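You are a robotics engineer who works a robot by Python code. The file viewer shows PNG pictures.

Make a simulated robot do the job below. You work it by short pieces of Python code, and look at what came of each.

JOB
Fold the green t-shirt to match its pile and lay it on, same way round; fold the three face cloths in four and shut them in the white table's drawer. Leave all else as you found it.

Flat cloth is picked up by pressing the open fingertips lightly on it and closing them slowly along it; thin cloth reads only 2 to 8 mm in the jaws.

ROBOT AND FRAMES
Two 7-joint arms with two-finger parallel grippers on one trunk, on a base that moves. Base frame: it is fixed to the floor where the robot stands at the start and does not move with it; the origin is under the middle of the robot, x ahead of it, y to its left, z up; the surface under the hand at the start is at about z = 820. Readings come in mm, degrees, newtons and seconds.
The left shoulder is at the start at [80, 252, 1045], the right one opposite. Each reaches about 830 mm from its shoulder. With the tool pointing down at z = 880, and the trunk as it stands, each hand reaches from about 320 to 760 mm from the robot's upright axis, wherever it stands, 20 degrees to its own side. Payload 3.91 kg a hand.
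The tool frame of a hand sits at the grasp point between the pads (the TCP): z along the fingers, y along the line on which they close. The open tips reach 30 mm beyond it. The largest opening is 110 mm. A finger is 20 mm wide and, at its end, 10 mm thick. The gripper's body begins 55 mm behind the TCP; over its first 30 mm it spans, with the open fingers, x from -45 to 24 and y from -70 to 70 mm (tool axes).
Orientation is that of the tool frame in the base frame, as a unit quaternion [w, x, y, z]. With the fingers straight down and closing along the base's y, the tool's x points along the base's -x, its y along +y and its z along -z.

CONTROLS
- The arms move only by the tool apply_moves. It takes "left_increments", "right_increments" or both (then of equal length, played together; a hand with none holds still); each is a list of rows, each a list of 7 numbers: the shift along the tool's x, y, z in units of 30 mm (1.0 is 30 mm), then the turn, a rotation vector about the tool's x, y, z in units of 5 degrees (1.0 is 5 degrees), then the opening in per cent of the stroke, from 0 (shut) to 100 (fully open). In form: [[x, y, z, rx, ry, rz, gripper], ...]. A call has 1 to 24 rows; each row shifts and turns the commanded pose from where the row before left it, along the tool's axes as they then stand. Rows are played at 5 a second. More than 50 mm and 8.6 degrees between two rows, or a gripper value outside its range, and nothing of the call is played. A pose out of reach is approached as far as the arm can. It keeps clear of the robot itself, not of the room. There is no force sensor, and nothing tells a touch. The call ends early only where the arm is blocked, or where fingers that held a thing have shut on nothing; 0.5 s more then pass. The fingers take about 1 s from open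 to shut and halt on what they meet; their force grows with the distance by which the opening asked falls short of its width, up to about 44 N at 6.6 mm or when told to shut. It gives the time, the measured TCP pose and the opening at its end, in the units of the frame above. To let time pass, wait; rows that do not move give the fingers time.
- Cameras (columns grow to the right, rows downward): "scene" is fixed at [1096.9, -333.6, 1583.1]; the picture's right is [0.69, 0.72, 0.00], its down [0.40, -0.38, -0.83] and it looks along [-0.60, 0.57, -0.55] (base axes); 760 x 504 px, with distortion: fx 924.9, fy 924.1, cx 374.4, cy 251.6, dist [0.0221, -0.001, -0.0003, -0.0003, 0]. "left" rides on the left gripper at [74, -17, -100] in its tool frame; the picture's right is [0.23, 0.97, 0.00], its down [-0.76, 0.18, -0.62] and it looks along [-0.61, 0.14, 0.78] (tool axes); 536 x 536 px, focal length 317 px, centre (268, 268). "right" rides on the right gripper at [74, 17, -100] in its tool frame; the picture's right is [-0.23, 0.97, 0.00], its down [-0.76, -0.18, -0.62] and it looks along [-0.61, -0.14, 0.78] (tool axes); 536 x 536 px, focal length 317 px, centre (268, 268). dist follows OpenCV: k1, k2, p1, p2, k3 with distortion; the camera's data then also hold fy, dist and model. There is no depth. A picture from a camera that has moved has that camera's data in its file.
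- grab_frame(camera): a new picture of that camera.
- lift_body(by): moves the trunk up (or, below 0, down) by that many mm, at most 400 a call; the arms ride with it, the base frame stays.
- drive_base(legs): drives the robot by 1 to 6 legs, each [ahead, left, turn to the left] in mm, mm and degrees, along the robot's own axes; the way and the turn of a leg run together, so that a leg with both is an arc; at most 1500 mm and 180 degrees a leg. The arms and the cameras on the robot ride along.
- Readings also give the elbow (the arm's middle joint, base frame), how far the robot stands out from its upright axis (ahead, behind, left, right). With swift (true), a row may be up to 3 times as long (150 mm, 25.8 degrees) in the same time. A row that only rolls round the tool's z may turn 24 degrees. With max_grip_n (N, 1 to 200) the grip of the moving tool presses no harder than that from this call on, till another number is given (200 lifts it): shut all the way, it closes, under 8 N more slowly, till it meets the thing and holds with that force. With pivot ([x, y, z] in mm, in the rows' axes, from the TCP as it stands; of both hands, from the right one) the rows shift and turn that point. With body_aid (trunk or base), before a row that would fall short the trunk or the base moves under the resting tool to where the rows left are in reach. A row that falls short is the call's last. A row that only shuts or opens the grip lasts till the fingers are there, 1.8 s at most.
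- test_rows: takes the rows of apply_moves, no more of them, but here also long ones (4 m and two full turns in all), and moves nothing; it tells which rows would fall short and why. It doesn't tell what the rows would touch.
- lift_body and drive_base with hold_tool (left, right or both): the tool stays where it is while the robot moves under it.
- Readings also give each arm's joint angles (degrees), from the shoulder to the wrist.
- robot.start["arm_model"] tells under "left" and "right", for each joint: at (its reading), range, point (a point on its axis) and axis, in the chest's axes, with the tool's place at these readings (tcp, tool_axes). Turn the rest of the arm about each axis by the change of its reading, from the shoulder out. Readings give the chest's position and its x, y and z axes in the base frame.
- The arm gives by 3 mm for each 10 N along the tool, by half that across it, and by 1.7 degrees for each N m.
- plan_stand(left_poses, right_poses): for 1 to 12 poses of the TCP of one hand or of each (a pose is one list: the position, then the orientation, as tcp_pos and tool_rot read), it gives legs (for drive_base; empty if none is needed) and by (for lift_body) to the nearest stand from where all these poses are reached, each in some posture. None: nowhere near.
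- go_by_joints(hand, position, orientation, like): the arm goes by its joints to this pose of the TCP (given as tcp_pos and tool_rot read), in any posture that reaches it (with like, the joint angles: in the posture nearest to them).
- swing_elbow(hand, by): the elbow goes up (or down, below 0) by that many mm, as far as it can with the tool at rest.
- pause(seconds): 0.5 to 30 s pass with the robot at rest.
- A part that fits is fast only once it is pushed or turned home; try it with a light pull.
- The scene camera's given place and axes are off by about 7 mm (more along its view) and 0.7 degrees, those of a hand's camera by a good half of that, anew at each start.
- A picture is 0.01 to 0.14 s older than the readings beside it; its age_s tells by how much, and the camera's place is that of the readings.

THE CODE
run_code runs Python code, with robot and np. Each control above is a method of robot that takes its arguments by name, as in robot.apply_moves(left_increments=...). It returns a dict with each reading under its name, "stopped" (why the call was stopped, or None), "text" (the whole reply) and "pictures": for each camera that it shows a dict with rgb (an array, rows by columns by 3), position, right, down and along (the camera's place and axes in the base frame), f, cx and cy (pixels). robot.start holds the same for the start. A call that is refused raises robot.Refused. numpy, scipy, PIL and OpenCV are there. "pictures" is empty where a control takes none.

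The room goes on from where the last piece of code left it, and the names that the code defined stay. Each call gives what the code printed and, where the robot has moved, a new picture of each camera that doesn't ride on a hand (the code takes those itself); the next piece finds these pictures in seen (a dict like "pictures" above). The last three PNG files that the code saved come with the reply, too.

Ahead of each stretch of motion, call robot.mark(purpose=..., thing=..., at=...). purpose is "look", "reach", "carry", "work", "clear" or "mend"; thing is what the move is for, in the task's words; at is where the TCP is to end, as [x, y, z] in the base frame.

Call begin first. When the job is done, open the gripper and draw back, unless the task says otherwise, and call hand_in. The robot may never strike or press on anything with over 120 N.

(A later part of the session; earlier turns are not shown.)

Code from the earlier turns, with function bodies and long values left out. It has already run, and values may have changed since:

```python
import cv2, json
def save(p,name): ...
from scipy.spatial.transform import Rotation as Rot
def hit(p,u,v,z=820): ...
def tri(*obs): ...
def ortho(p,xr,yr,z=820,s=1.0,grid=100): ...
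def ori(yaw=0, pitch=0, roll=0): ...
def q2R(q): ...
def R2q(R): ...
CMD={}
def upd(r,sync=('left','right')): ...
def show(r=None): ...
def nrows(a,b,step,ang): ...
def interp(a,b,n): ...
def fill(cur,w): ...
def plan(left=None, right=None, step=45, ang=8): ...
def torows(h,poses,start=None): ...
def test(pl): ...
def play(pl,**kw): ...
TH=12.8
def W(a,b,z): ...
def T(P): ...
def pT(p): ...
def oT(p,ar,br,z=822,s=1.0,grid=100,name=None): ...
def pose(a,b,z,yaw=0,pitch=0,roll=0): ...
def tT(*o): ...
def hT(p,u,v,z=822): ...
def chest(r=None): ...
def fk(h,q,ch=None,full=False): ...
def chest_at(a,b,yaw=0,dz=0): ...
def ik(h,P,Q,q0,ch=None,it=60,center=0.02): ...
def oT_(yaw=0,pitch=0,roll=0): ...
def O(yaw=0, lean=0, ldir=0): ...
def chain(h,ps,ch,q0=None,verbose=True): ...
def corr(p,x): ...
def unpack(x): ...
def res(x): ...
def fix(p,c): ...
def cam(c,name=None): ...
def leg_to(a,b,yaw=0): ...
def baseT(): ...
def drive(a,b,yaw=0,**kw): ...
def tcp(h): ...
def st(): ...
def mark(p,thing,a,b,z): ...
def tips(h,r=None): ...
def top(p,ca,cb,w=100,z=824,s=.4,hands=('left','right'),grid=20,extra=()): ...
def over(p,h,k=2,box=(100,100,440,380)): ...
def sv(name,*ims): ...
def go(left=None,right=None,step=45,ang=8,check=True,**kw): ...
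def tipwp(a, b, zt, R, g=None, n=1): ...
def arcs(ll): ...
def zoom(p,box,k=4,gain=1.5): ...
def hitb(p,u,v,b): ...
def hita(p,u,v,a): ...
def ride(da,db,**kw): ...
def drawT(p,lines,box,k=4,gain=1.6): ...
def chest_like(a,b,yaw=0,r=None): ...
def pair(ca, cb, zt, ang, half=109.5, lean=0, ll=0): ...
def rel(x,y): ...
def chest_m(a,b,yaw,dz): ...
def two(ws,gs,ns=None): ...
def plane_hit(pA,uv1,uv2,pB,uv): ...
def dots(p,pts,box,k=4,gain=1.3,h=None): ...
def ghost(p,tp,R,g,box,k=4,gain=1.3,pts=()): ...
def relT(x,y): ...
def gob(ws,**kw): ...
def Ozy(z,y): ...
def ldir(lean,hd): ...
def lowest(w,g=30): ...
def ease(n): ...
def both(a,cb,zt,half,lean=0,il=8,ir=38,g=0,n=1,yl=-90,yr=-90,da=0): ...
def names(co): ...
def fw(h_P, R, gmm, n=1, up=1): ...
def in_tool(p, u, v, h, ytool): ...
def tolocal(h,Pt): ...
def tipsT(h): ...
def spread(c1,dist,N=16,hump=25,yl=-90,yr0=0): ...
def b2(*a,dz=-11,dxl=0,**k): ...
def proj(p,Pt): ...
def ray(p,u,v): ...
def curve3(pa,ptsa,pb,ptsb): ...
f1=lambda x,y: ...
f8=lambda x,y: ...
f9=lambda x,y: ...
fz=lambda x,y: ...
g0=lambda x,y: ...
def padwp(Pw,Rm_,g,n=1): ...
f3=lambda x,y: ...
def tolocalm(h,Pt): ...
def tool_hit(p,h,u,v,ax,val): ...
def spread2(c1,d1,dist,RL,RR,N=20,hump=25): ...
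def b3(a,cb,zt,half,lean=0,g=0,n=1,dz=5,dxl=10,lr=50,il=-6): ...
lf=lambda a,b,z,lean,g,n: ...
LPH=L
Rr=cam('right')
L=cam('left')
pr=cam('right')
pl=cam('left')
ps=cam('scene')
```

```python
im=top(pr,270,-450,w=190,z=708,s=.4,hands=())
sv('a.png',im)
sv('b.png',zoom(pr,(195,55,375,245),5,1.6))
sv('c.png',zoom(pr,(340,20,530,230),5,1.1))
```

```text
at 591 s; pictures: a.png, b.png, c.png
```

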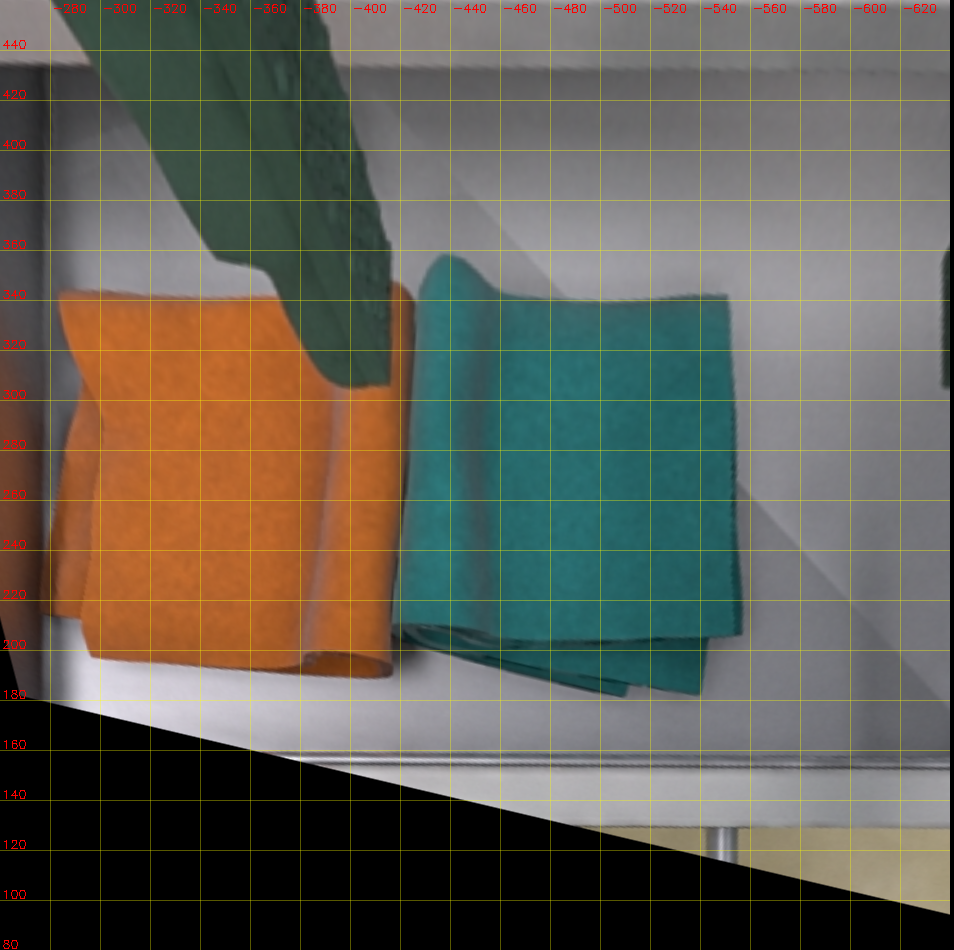

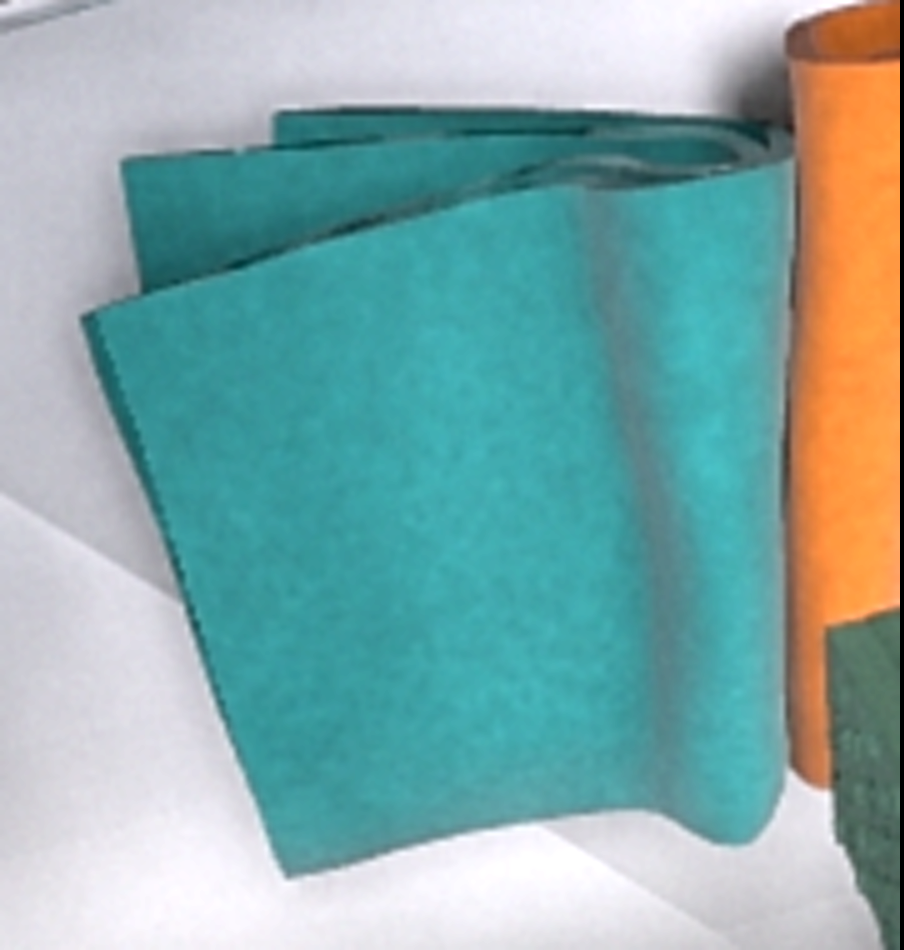

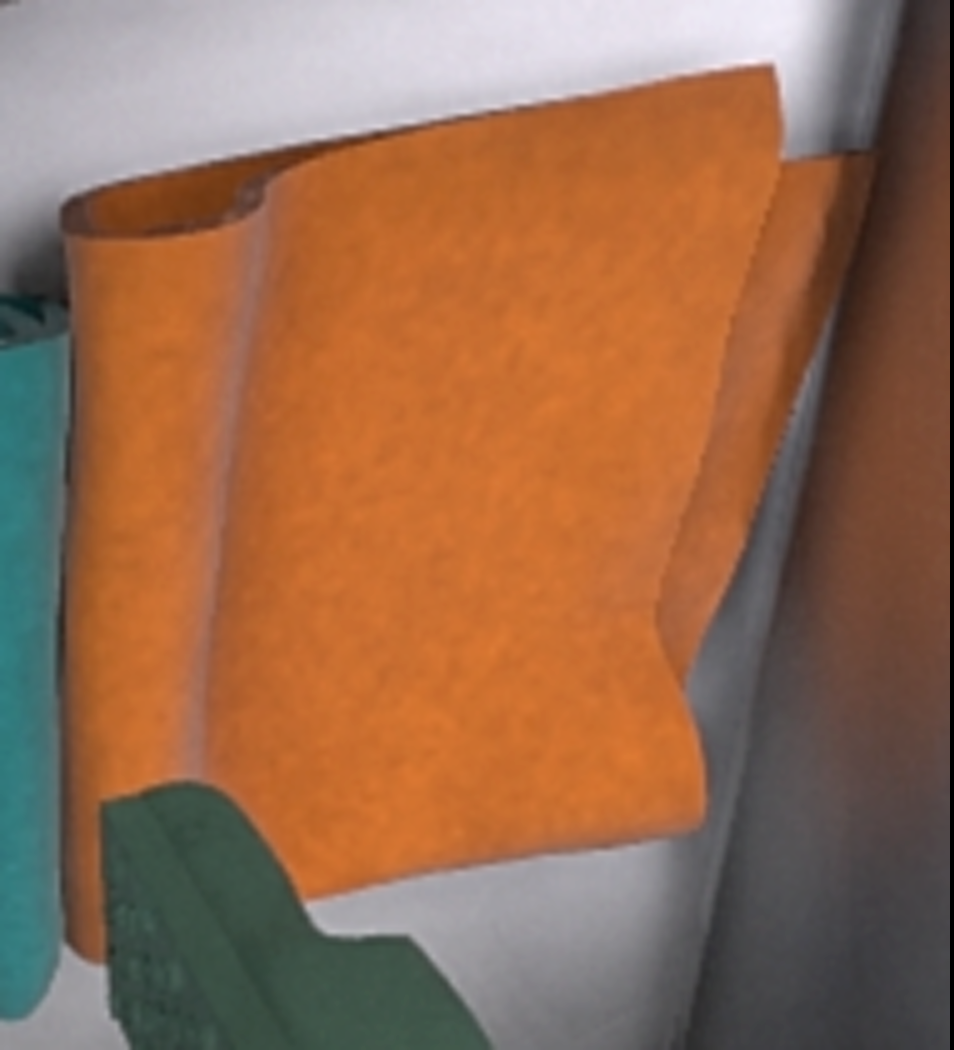

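```python
def pw(a,b,z,lean,g=41,n=1): return tipwp(a,b,z+8*np.sin(np.radians(lean)),O(0,lean,0),g,n)
path=[pw(218,-385,830,0),pw(218,-356,760,0),pw(218,-356,722,0,n=2),pw(218,-356,712,0,n=2)]
push=[pw(255,-356,712,7,n=2),pw(305,-356,712,21,n=3),pw(360,-356,712,36,n=3)]
test(plan(right=path+push))
mark('reach','orange face cloth',218,-356,742)
go(right=path)
st(); print(T(CMD['right'][0]))
pr=cam('right'); sv('a.png',cv2.resize(pr['rgb'],None,fx=1.7,fy=1.7,interpolation=cv2.INTER_CUBIC))
```

```text
every row is in reach
right err [0.2 0.4 2.3] ang 0.2 grip 45.3
left [ 184.1  -68.2 1014.8] grip 6.3 J [152.0, 66.0, -99.0, 97.0, 106.0, -104.0, 34.0] elb [ -78.   76. 1114.]
right [ 218.3 -355.7  744.3] grip 45.3 J [113.0, -12.0, -95.0, 57.0, -97.0, 82.0, -112.0] elb [  77. -627.  980.]
base (array([-314.3, -462.5]), -1.4) t 593.5 trunk [-301.0, 214.0]
[ 218. -356.  742.]
at 594 s; pictures: scene, a.png
```

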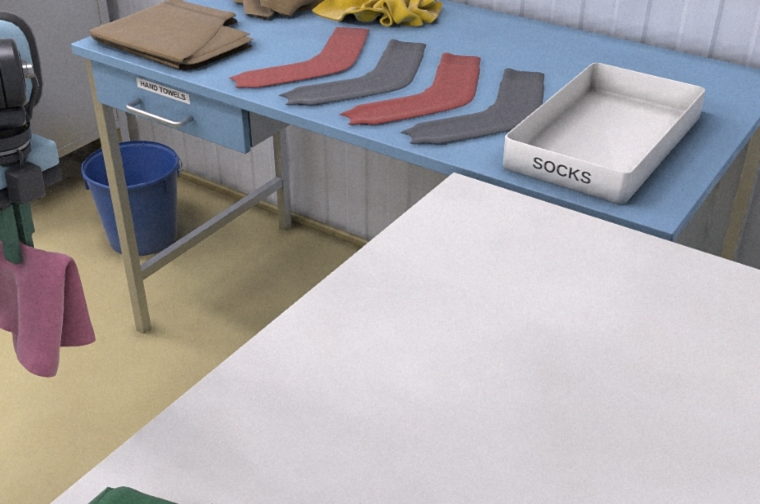

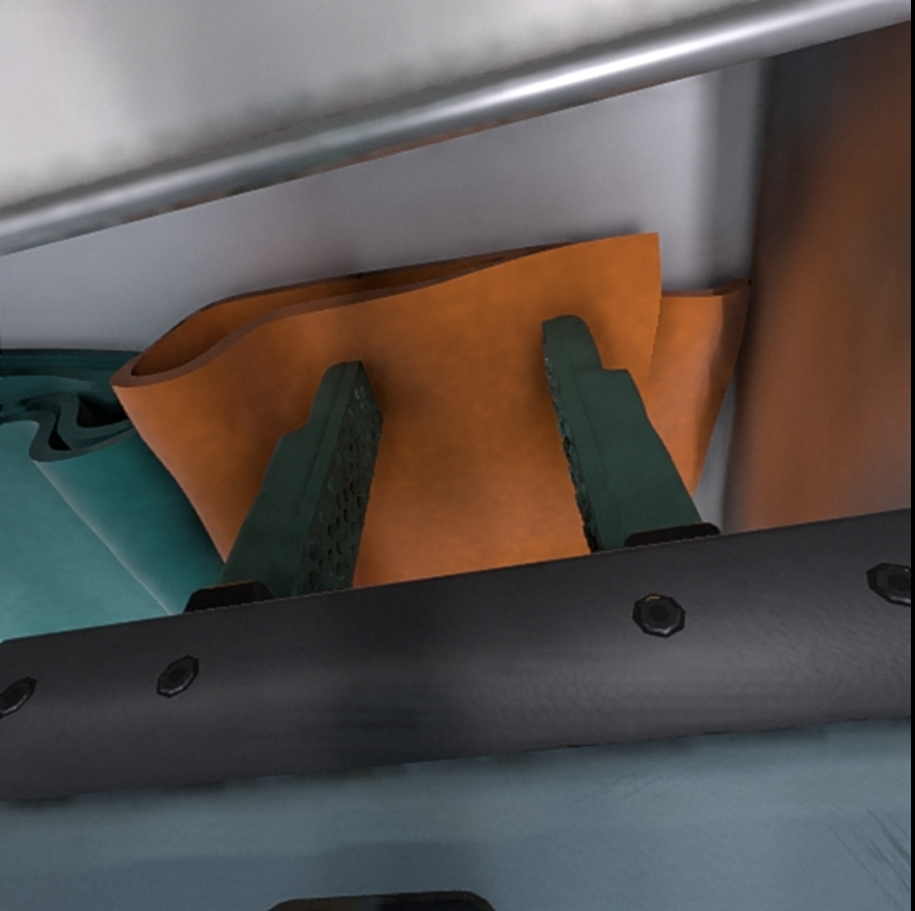

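```python
mark('work','orange face cloth',342,-356,741)
push=[pw(255,-355,713,7,n=2),pw(305,-354,713,21,n=3),pw(360,-354,713,36,n=3)]
go(right=push)
st(); print(T(CMD['right'][0]))
pr=cam('right'); sv('a.png',cv2.resize(pr['rgb'],None,fx=1.7,fy=1.7,interpolation=cv2.INTER_CUBIC))
```

```text
right err [ 0.1 -0.9  1.3] ang 0.2 grip 45.3
left [ 184.1  -68.3 1014.8] grip 6.3 J [152.0, 66.0, -99.0, 97.0, 106.0, -104.0, 34.0] elb [ -78.   76. 1114.]
right [ 342.3 -354.9  743.3] grip 45.3 J [115.0, -16.0, -108.0, 48.0, -123.0, 61.0, -102.0] elb [  71. -604.  983.]
base (array([-314.3, -462.5]), -1.4) t 596.5 trunk [-301.0, 214.0]
[ 342.36644243 -354.          741.97279185]
at 597 s; pictures: scene, a.png
```

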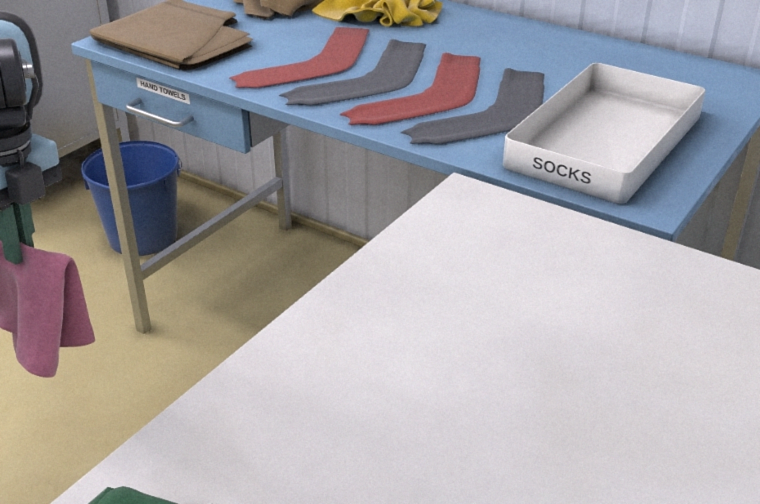

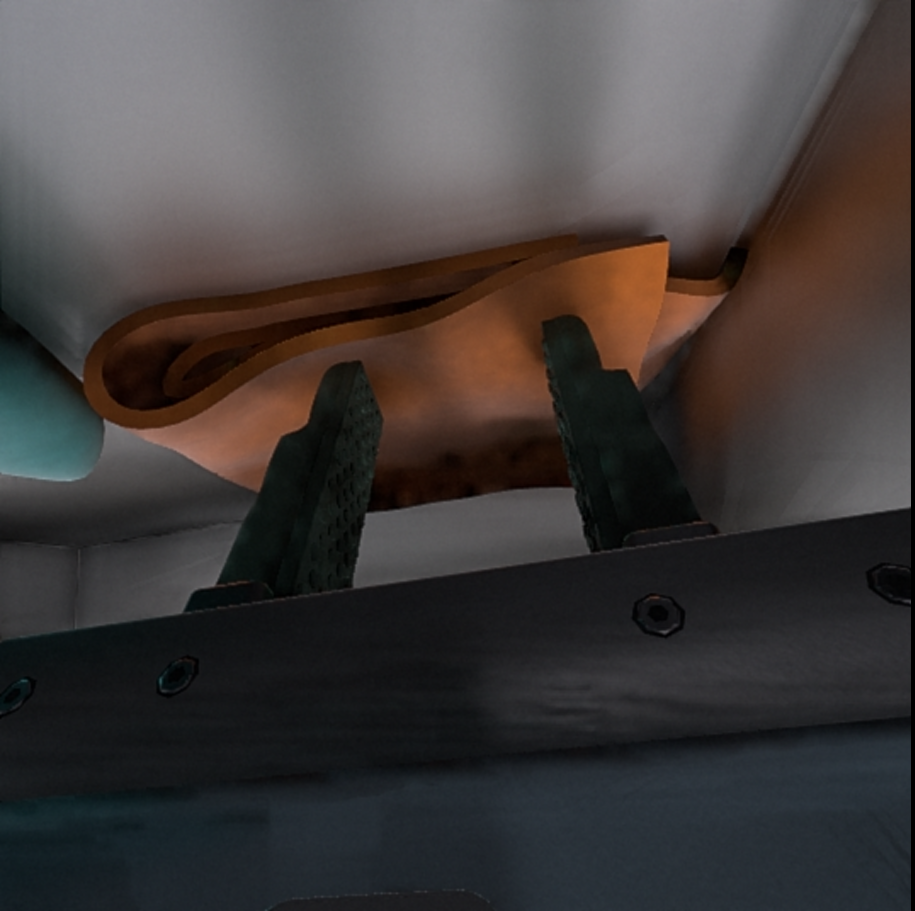

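```python
for nm,(u,v,z) in dict(top=(668,240,708),bottom=(577,237,703),inner=(745,250,718),innerfloor=(720,285,706),loop=(85,375,716),far=(520,487,716),teal=(60,478,725)).items():
    print(nm,hT(pr,u/1.7,v/1.7,z))
sv('a.png',zoom(pr,(30,120,460,310),3,1.8))
```

```text
top [ 336.7 -299.8  708. ]
bottom [ 335.4 -318.8  703. ]
inner [ 330.7 -288.1  718. ]
innerfloor [ 365.9 -280.4  706. ]
loop [ 326.3 -436.1  716. ]
far [ 542.4 -348.3  716. ]
teal [ 365.  -481.3  725. ]
at 597 s; pictures: a.png
```

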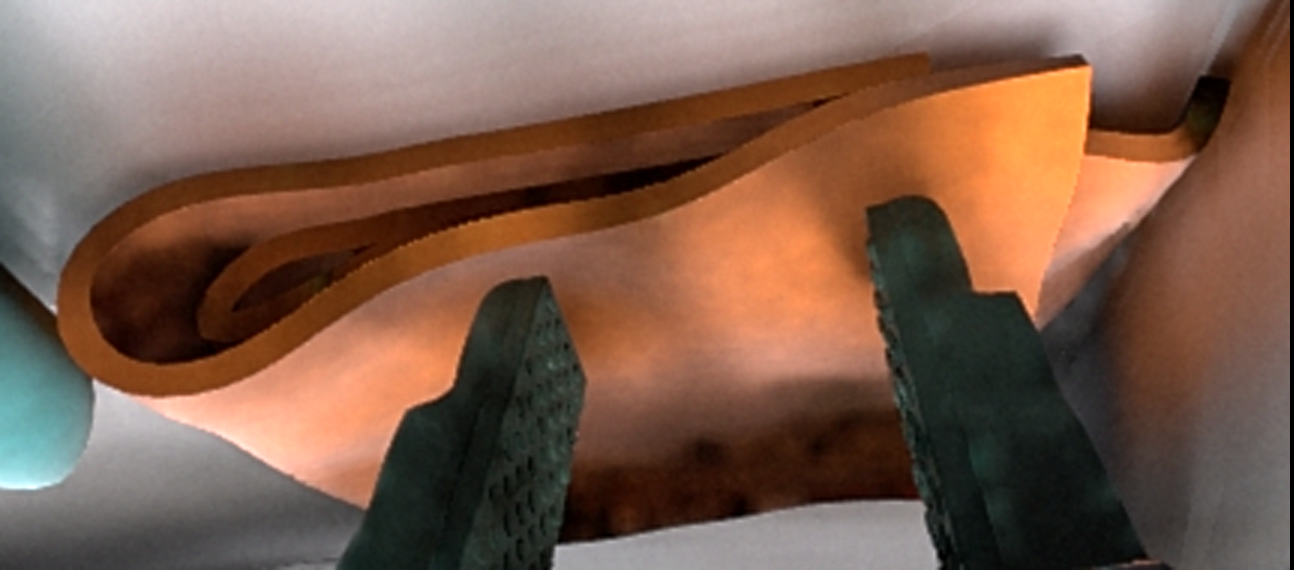

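```python
st()
mark('clear','orange face cloth',235,-445,830)
go(right=[pw(345,-356,735,35,n=2),pw(285,-385,765,18,g=20),pw(235,-445,800,0,g=0)])
st()
pr=cam('right')
sv('a.png',cv2.resize(pr['rgb'],None,fx=1.7,fy=1.7,interpolation=cv2.INTER_CUBIC))
sv('b.png',top(pr,290,-450,w=190,z=708,s=.4,hands=()))
```

```text
left [ 184.1  -68.3 1014.8] grip 6.3 J [152.0, 66.0, -99.0, 97.0, 106.0, -104.0, 34.0] elb [ -78.   76. 1114.]
right [ 342.3 -354.9  743.3] grip 45.3 J [115.0, -16.0, -108.0, 48.0, -123.0, 61.0, -102.0] elb [  71. -604.  983.]
base (array([-314.3, -462.5]), -1.4) t 596.5 trunk [-301.0, 214.0]
right err [-0.1 -1.   1.1] ang 0.4 grip 0.0
left [ 184.9  -67.8 1014.8] grip 6.3 J [152.0, 66.0, -99.0, 96.0, 106.0, -104.0, 34.0] elb [ -78.   76. 1114.]
right [ 234.6 -446.   831.1] grip 0.0 J [123.0, 5.0, -92.0, 75.0, -90.0, 87.0, -111.0] elb [  95. -722. 1034.]
base (array([-314.3, -462.5]), -1.4) t 598.6 trunk [-301.0, 214.0]
at 599 s; pictures: scene, a.png, b.png
```

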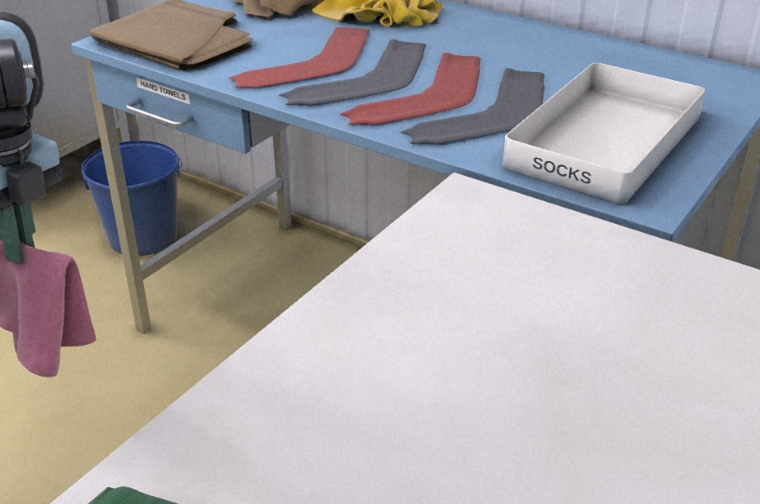

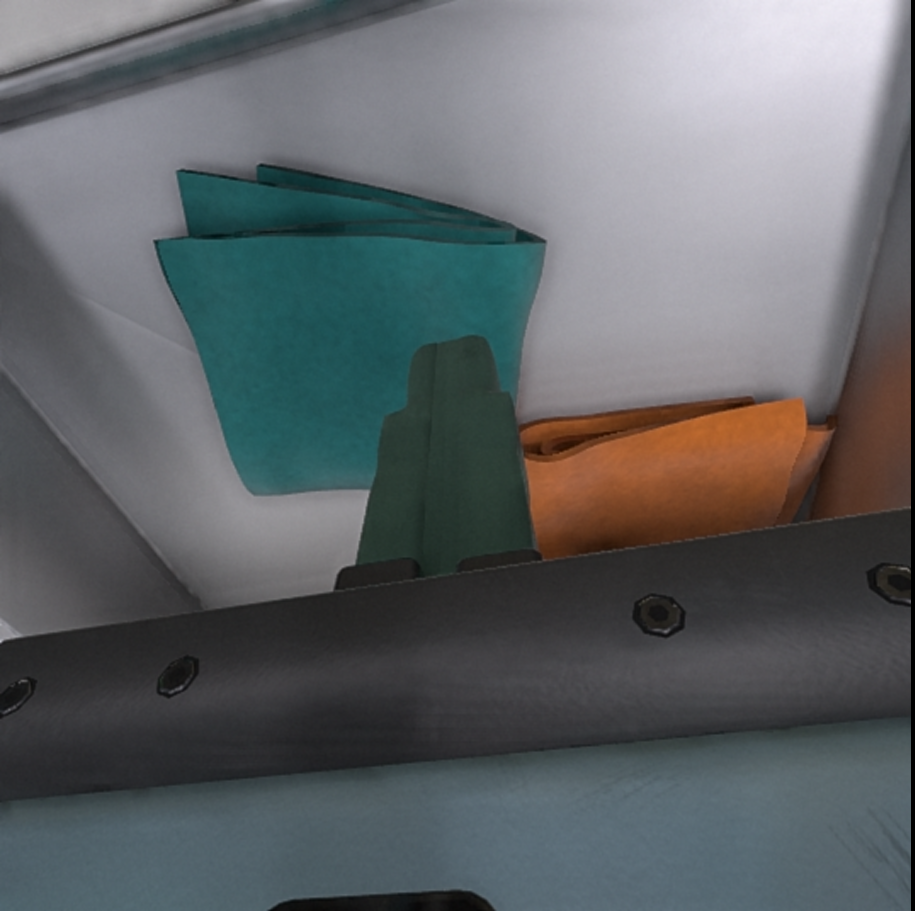

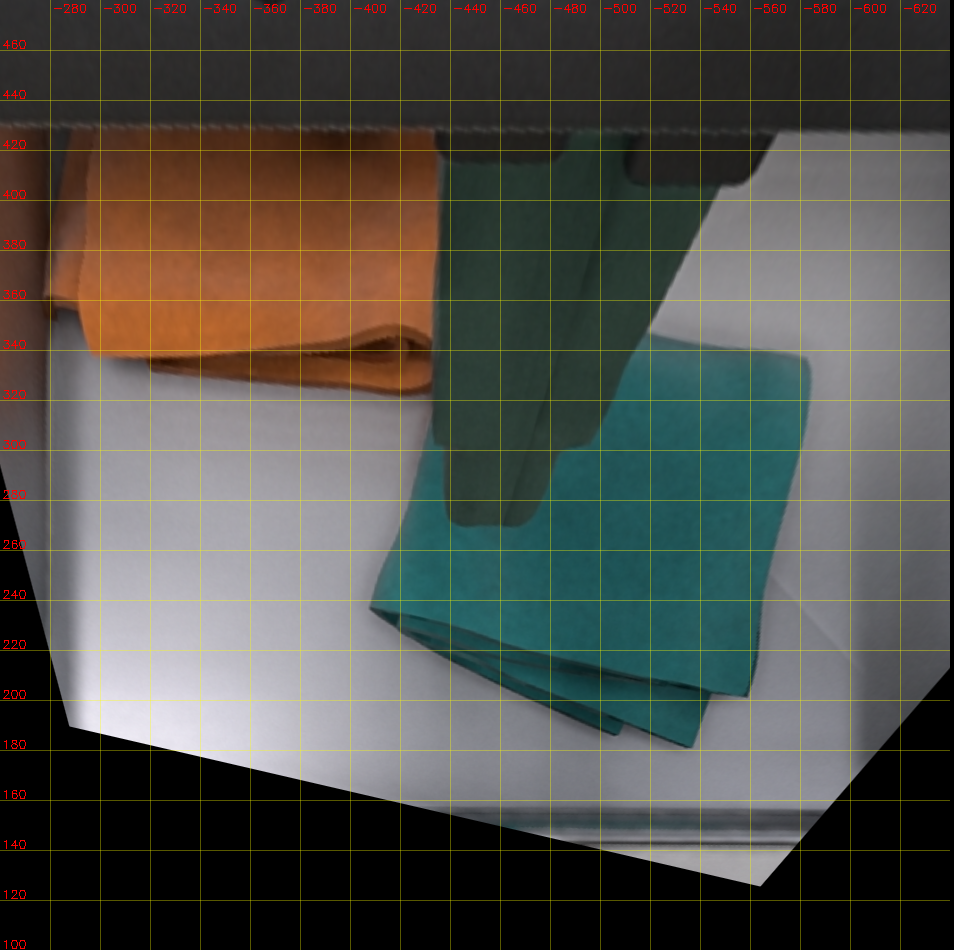

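```python
for nm,(u,v,z) in dict(top=(156,241,709),third=(178,171,705),fourth=(259,166,705),fold=(545,241,712),x3=(188,236,708),far=(255,494,712)).items():
    print(nm,hT(pr,u/1.7,v/1.7,z))
def Rst(tilt,lean=8,yaw=-30):
    R=O(yaw,0,0)
    # lean: fingers toward tool +x ; tilt: the -y finger lower
    R=R@Rot.from_rotvec([0,np.radians(lean),0]).as_matrix()
    for s in (1,-1):
        R2=R@Rot.from_rotvec([s*np.radians(tilt),0,0]).as_matrix()
        if R2[2,1]>0: return R2
R1=Rst(10); print(np.round(Rot.from_euler('z',-TH,degrees=True).as_matrix()@R1,2))
Bi=np.array([194.,-517.])
def sw(z,gap,tilt,n=1): return fw((Bi[0],Bi[1],z),Rst(tilt),gap,n,up=-1)
for w in (sw(703,65,10),sw(703,90,7.3)):
    P,R=w[0],w[1]; g=w[2]*1.1
    print('TCP',T(P).round(),'B',T(P+30*R[:,2]-g/2*R[:,1]).round(1),'A',T(P+30*R[:,2]+g/2*R[:,1]).round(1),'body',[T(P+R@np.array([x,y,-55])).round() for x in(24,-45) for y in(-70,70)],'cam',T(P+R@np.array([74,17,-100])).round())
test(plan(right=[sw(750,65,10),sw(722,65,10),sw(703,65,10),sw(703,90,7.3)]))
```

```text
top [ 201.8 -557.2  709. ]
third [ 181.7 -537.4  705. ]
fourth [ 187.  -507.3  705. ]
fold [ 235.6 -408.2  712. ]
x3 [ 203.1 -544.5  708. ]
far [ 333.2 -578.6  712. ]
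[[-0.86  0.51 -0.03]
 [ 0.5   0.84  0.22]
 [ 0.14  0.17 -0.98]]
TCP [ 212. -496.  738.] B [ 194. -517.  703.] A [ 227.4 -462.3  714.2] body [array([ 157., -555.,  783.]), array([ 229., -438.,  807.]), array([ 216., -589.,  773.]), array([ 288., -472.,  797.])] cam [ 160. -467.  849.]
TCP [ 219. -484.  738.] B [ 194. -517.  703.] A [ 240.  -440.5  714.3] body [array([ 165., -542.,  787.]), array([ 237., -423.,  804.]), array([ 225., -576.,  777.]), array([ 296., -457.,  795.])] cam [ 170. -451.  849.]
every row is in reach
at 600 s; pictures: scene
```

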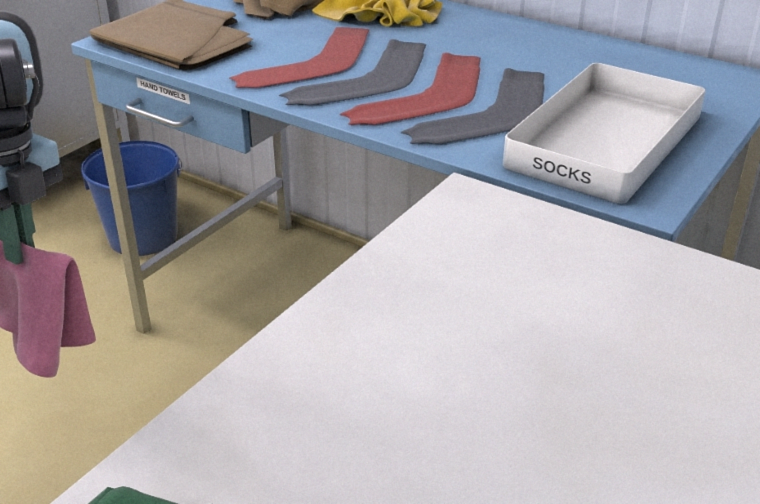

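```python
def sw(z,gap,tilt,n=1,lean=15): return fw((Bi[0],Bi[1],z),Rst(tilt,lean),gap,n,up=-1)
Bi=np.array([192.,-516.])
w=sw(703,65,10); P,R=w[0],w[1]
print([T(P+R@np.array([x,y,-55])).round() for x in(24,-45) for y in(-70,70)],T(P+R@np.array([74,17,-100])).round())
mark('mend','teal face cloth',*T(P))
go(right=[sw(750,65,10,2),sw(716,65,10,3)])
st()
pr=cam('right')
sv('a.png',cv2.resize(pr['rgb'],None,fx=1.7,fy=1.7,interpolation=cv2.INTER_CUBIC))
sv('b.png',top(pr,240,-490,w=100,z=707,s=.25,hands=('right',)))
```

```text
[array([ 163., -559.,  784.]), array([ 238., -443.,  807.]), array([ 221., -592.,  766.]), array([ 295., -476.,  789.])] [ 174. -475.  854.]
right err [-0.1 -0.6  0.3] ang 0.1 grip 65.4
left [ 184.9  -67.8 1014.8] grip 6.3 J [153.0, 66.0, -99.0, 96.0, 106.0, -104.0, 34.0] elb [ -77.   76. 1114.]
right [ 213.1 -497.9  750.3] grip 65.4 J [111.0, 20.0, -90.0, 84.0, -87.0, 74.0, -88.0] elb [  74. -810.  968.]
base (array([-314.3, -462.5]), -1.4) t 602.0 trunk [-301.0, 214.0]
at 602 s; pictures: scene, a.png, b.png
```

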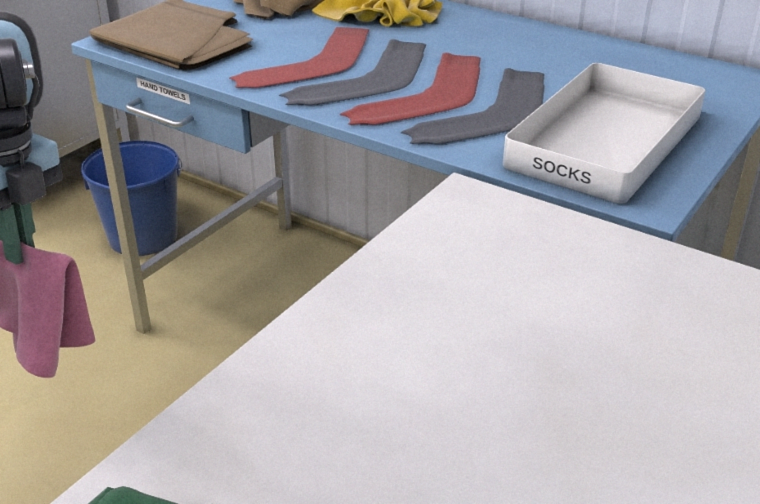

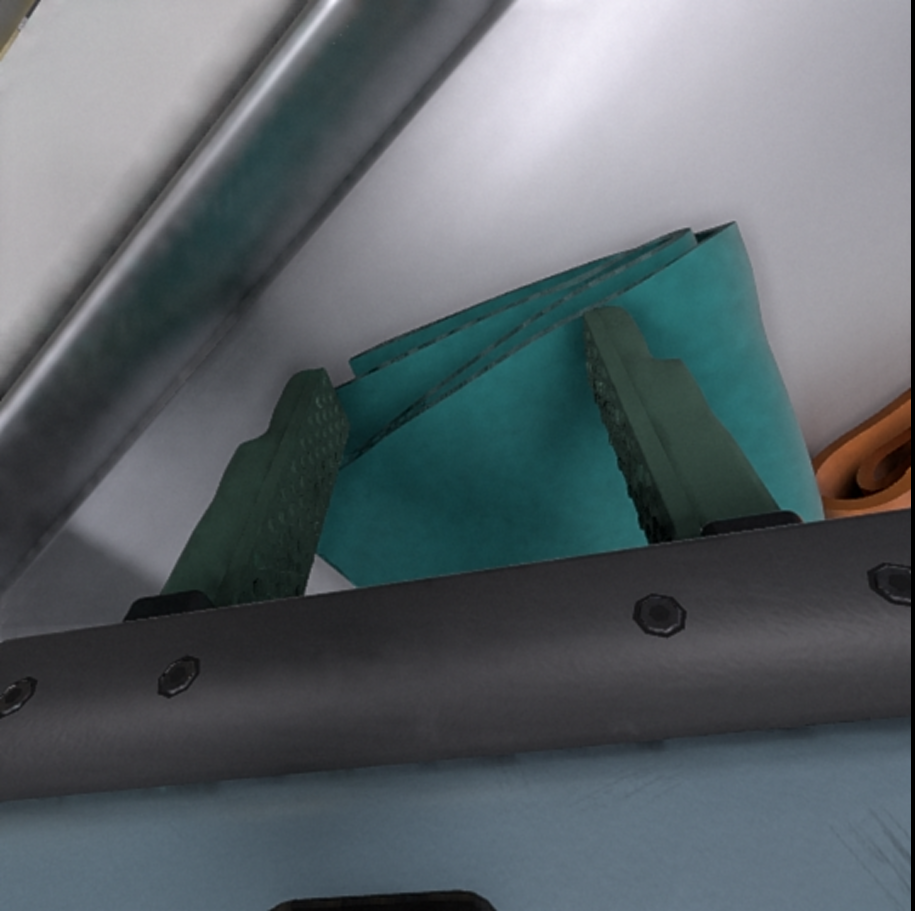

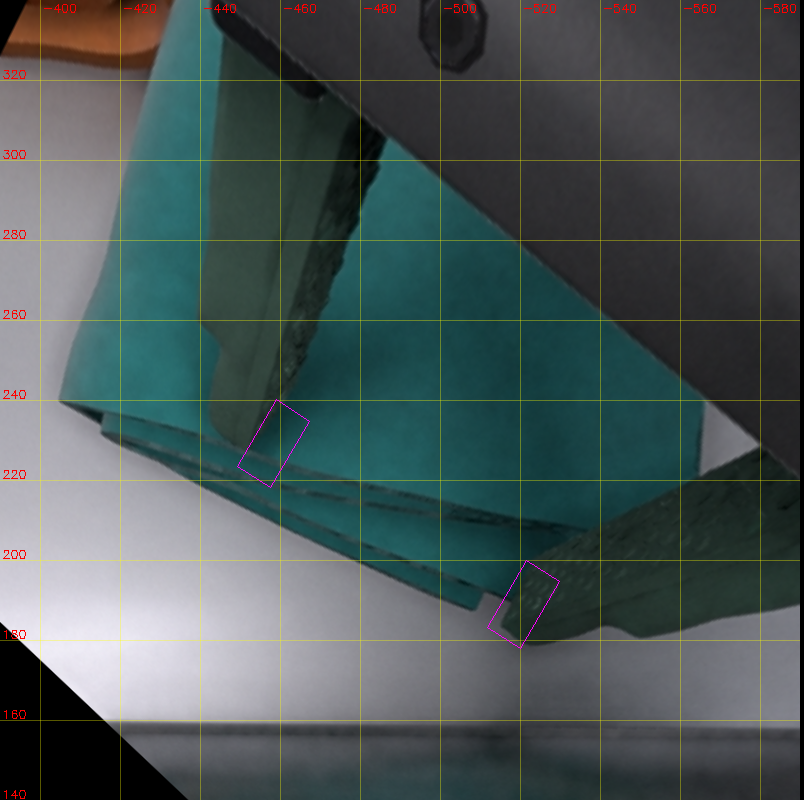

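```python
Bi=np.array([194.,-516.5])
go(right=[sw(705,65,8.8,3)])
st(); print(T(CMD['right'][0]))
pr0=cam('right')
sv('a.png',cv2.resize(pr0['rgb'],None,fx=1.7,fy=1.7,interpolation=cv2.INTER_CUBIC))
```

```text
right err [-0.1 -0.1  1.7] ang 0.2 grip 65.4
left [ 184.6  -67.7 1014.9] grip 6.3 J [153.0, 66.0, -99.0, 96.0, 106.0, -104.0, 34.0] elb [ -77.   76. 1114.]
right [ 215.4 -497.2  740.1] grip 65.4 J [110.0, 19.0, -91.0, 82.0, -87.0, 74.0, -90.0] elb [  75. -803.  963.]
base (array([-314.3, -462.5]), -1.4) t 603.3 trunk [-301.0, 214.0]
[ 215.52353582 -497.14019909  738.43928101]
at 603 s; pictures: scene, a.png
```

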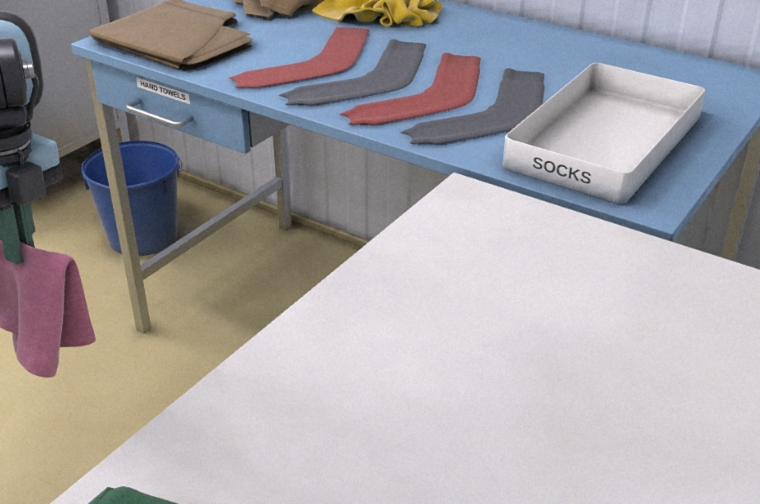

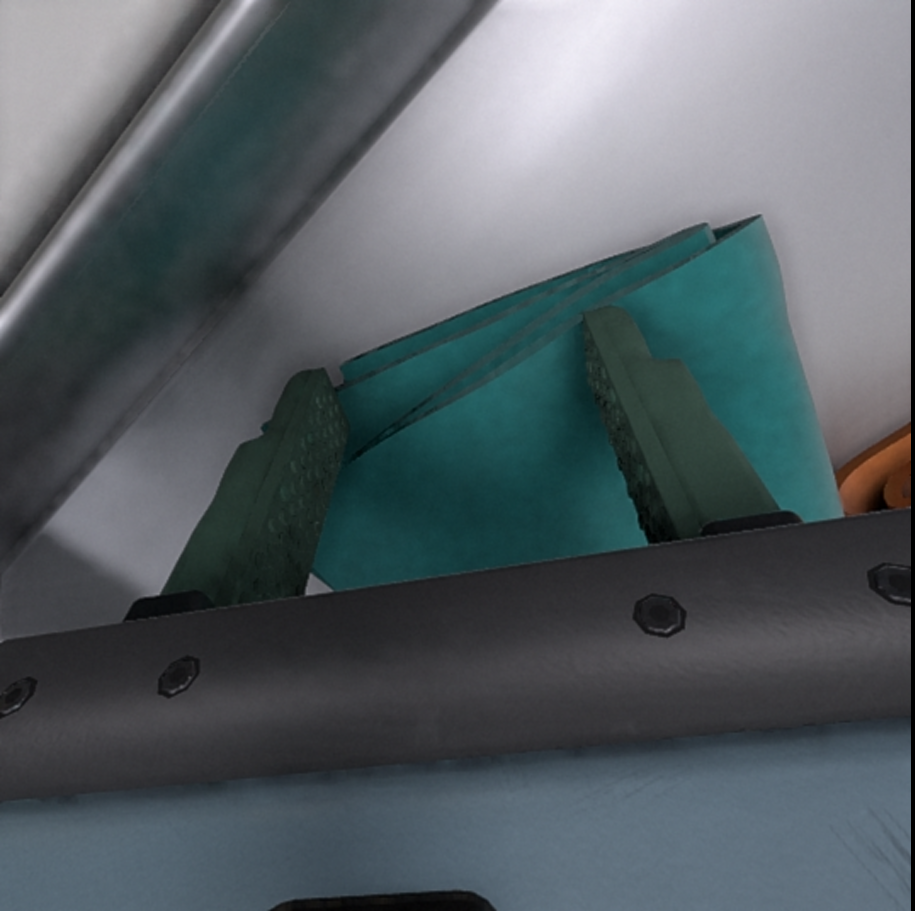

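```python
def tl(gap,dz=11): return np.degrees(np.arcsin(dz/gap))
go(right=[sw(703.6,65,tl(65),1),sw(703.6,78,tl(78),3),sw(703.6,91,tl(91),3)])
st(); print(T(CMD['right'][0]))
pr=cam('right')
sv('a.png',cv2.resize(pr['rgb'],None,fx=1.7,fy=1.7,interpolation=cv2.INTER_CUBIC))
sv('b.png',top(pr,240,-490,w=100,z=707,s=.25,hands=('right',)))
```

```text
right err [-0.1 -0.9  1.8] ang 0.1 grip 90.6
left [ 184.6  -67.9 1014.9] grip 6.3 J [153.0, 66.0, -99.0, 96.0, 106.0, -104.0, 34.0] elb [ -77.   76. 1114.]
right [ 222.4 -485.9  739.5] grip 90.6 J [111.0, 15.0, -91.0, 77.0, -86.0, 76.0, -91.0] elb [  81. -782.  965.]
base (array([-314.3, -462.5]), -1.4) t 605.3 trunk [-301.0, 214.0]
[ 222.67779225 -485.09088741  737.6778796 ]
at 605 s; pictures: scene, a.png, b.png
```

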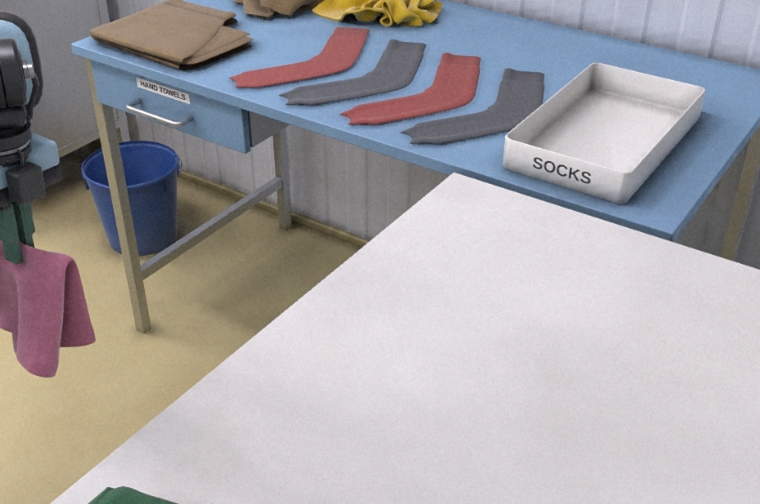

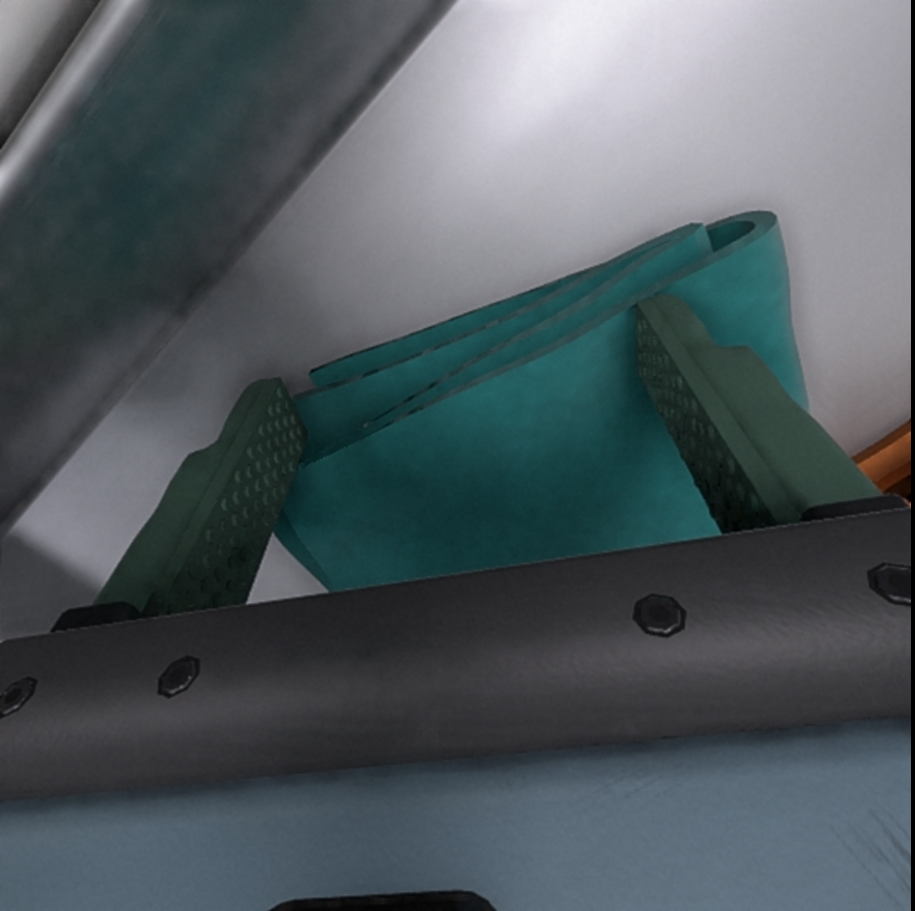

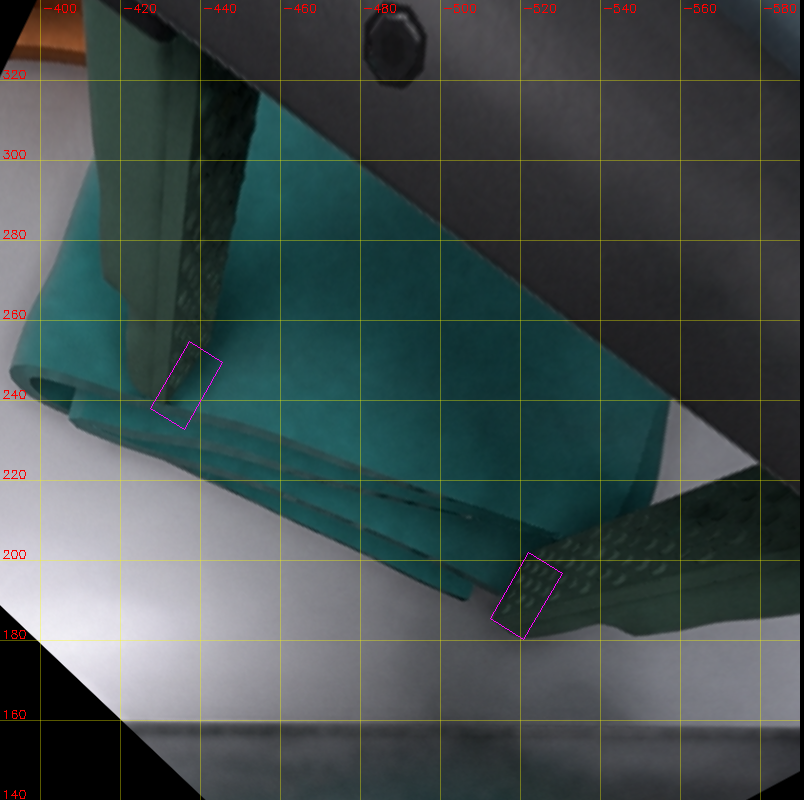

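```python
go(right=[sw(703.6,104,tl(104),3),sw(722,104,tl(104),2),tipwp(268,-480,745,O(-14,0,0),75,2)])
st()
pr=cam('right')
sv('a.png',cv2.resize(pr['rgb'],None,fx=1.7,fy=1.7,interpolation=cv2.INTER_CUBIC))
sv('b.png',top(pr,280,-470,w=140,z=709,s=.33,hands=('right',)))
```

```text
right err [ 0.3 -0.6  0.3] ang 0.4 grip 82.8
left [ 184.8  -67.9 1014.8] grip 6.3 J [153.0, 66.0, -99.0, 96.0, 106.0, -104.0, 34.0] elb [ -77.   76. 1114.]
right [ 268.2 -480.7  775.3] grip 82.8 J [118.0, 7.0, -95.0, 68.0, -93.0, 83.0, -105.0] elb [  93. -733. 1005.]
base (array([-314.3, -462.5]), -1.4) t 607.3 trunk [-301.0, 214.0]
at 608 s; pictures: scene, a.png, b.png
```

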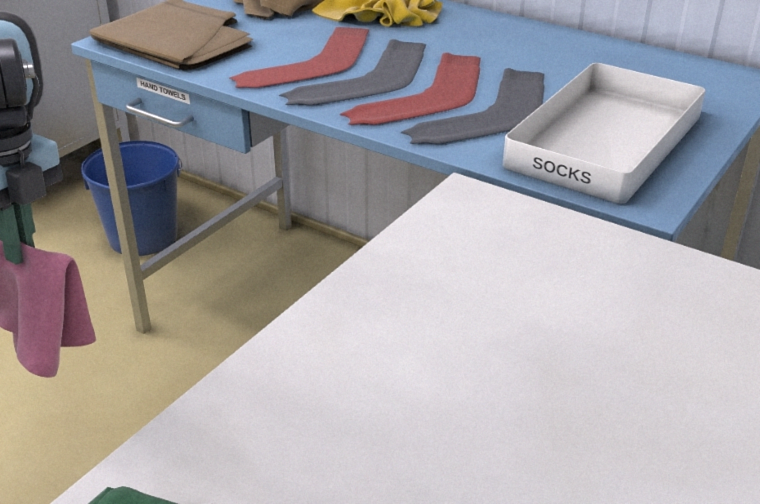

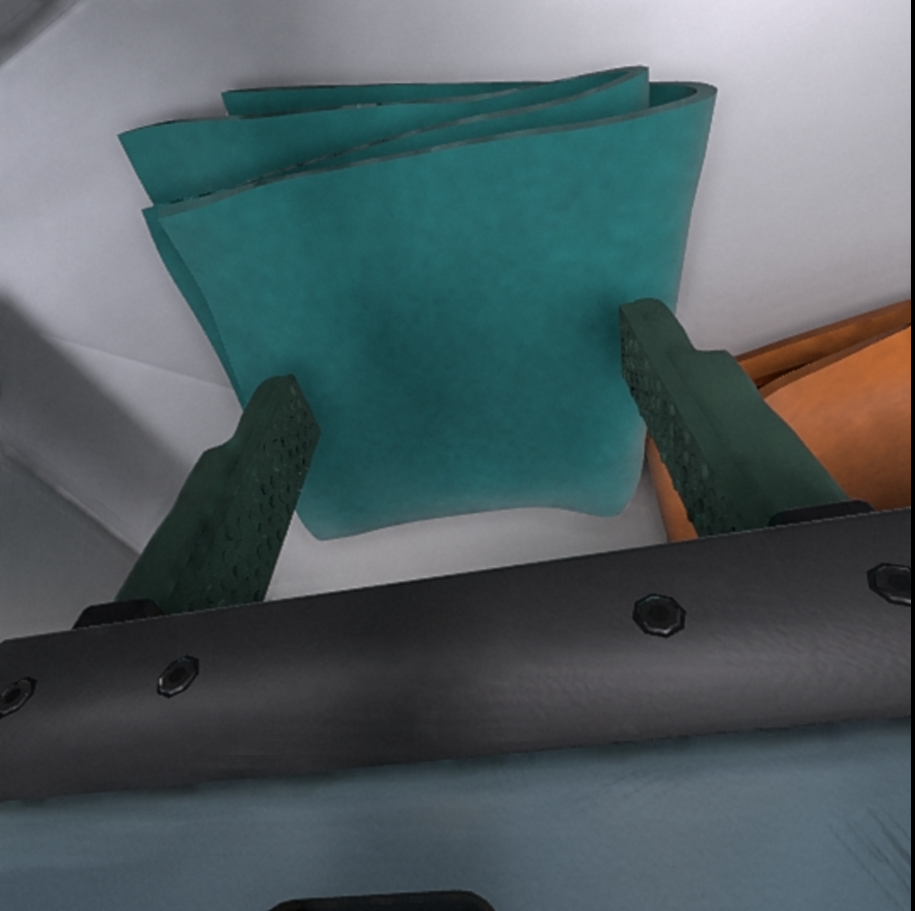

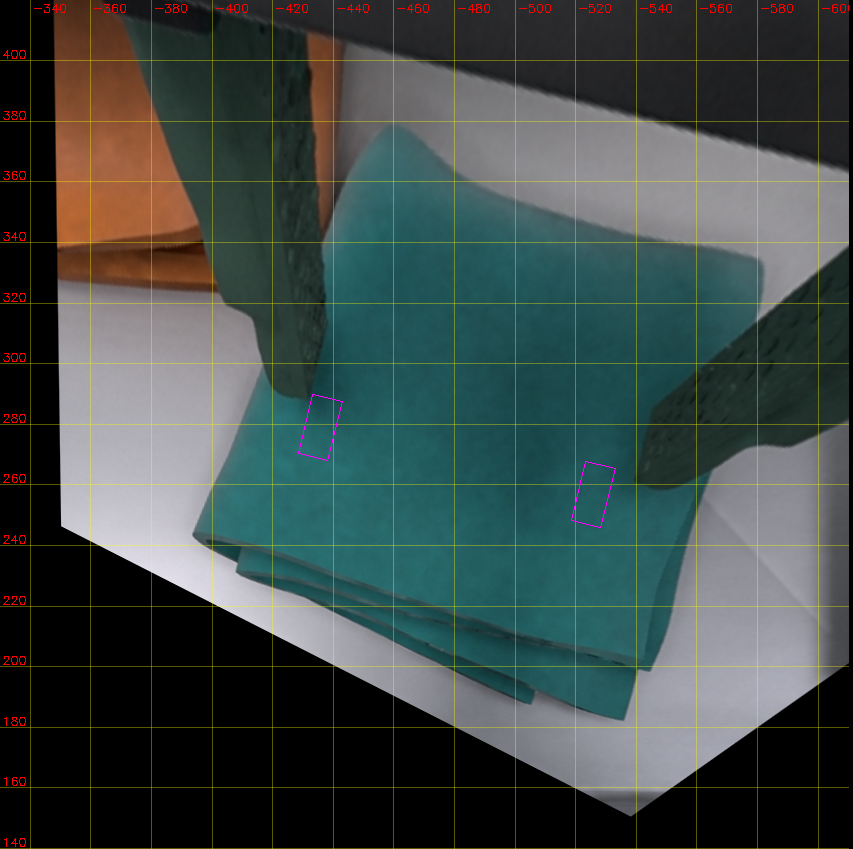

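```python
mark('work','teal face cloth',245,-372,742)
go(right=[tipwp(276,-486,722,O(-14,0,0),75,1),tipwp(276,-486,711.5,O(-14,0,0),75,2),tipwp(258,-494,711.5,O(-4,0,0),75,2),tipwp(246,-484,711.5,O(4,0,0),75,2),tipwp(244,-372,711.5,O(4,0,0),75,5)])
st()
pr=cam('right')
sv('a.png',cv2.resize(pr['rgb'],None,fx=1.7,fy=1.7,interpolation=cv2.INTER_CUBIC))
```

```text
right err [-0.1 -0.6  2.3] ang 0.3 grip 82.8
left [ 184.6  -67.9 1015. ] grip 6.3 J [153.0, 66.0, -99.0, 96.0, 106.0, -104.0, 34.0] elb [ -77.   76. 1114.]
right [ 243.8 -372.6  743.8] grip 82.8 J [114.0, -11.0, -96.0, 52.0, -94.0, 81.0, -121.0] elb [  79. -628.  984.]
base (array([-314.3, -462.5]), -1.4) t 610.6 trunk [-301.0, 214.0]
at 611 s; pictures: scene, a.png
```

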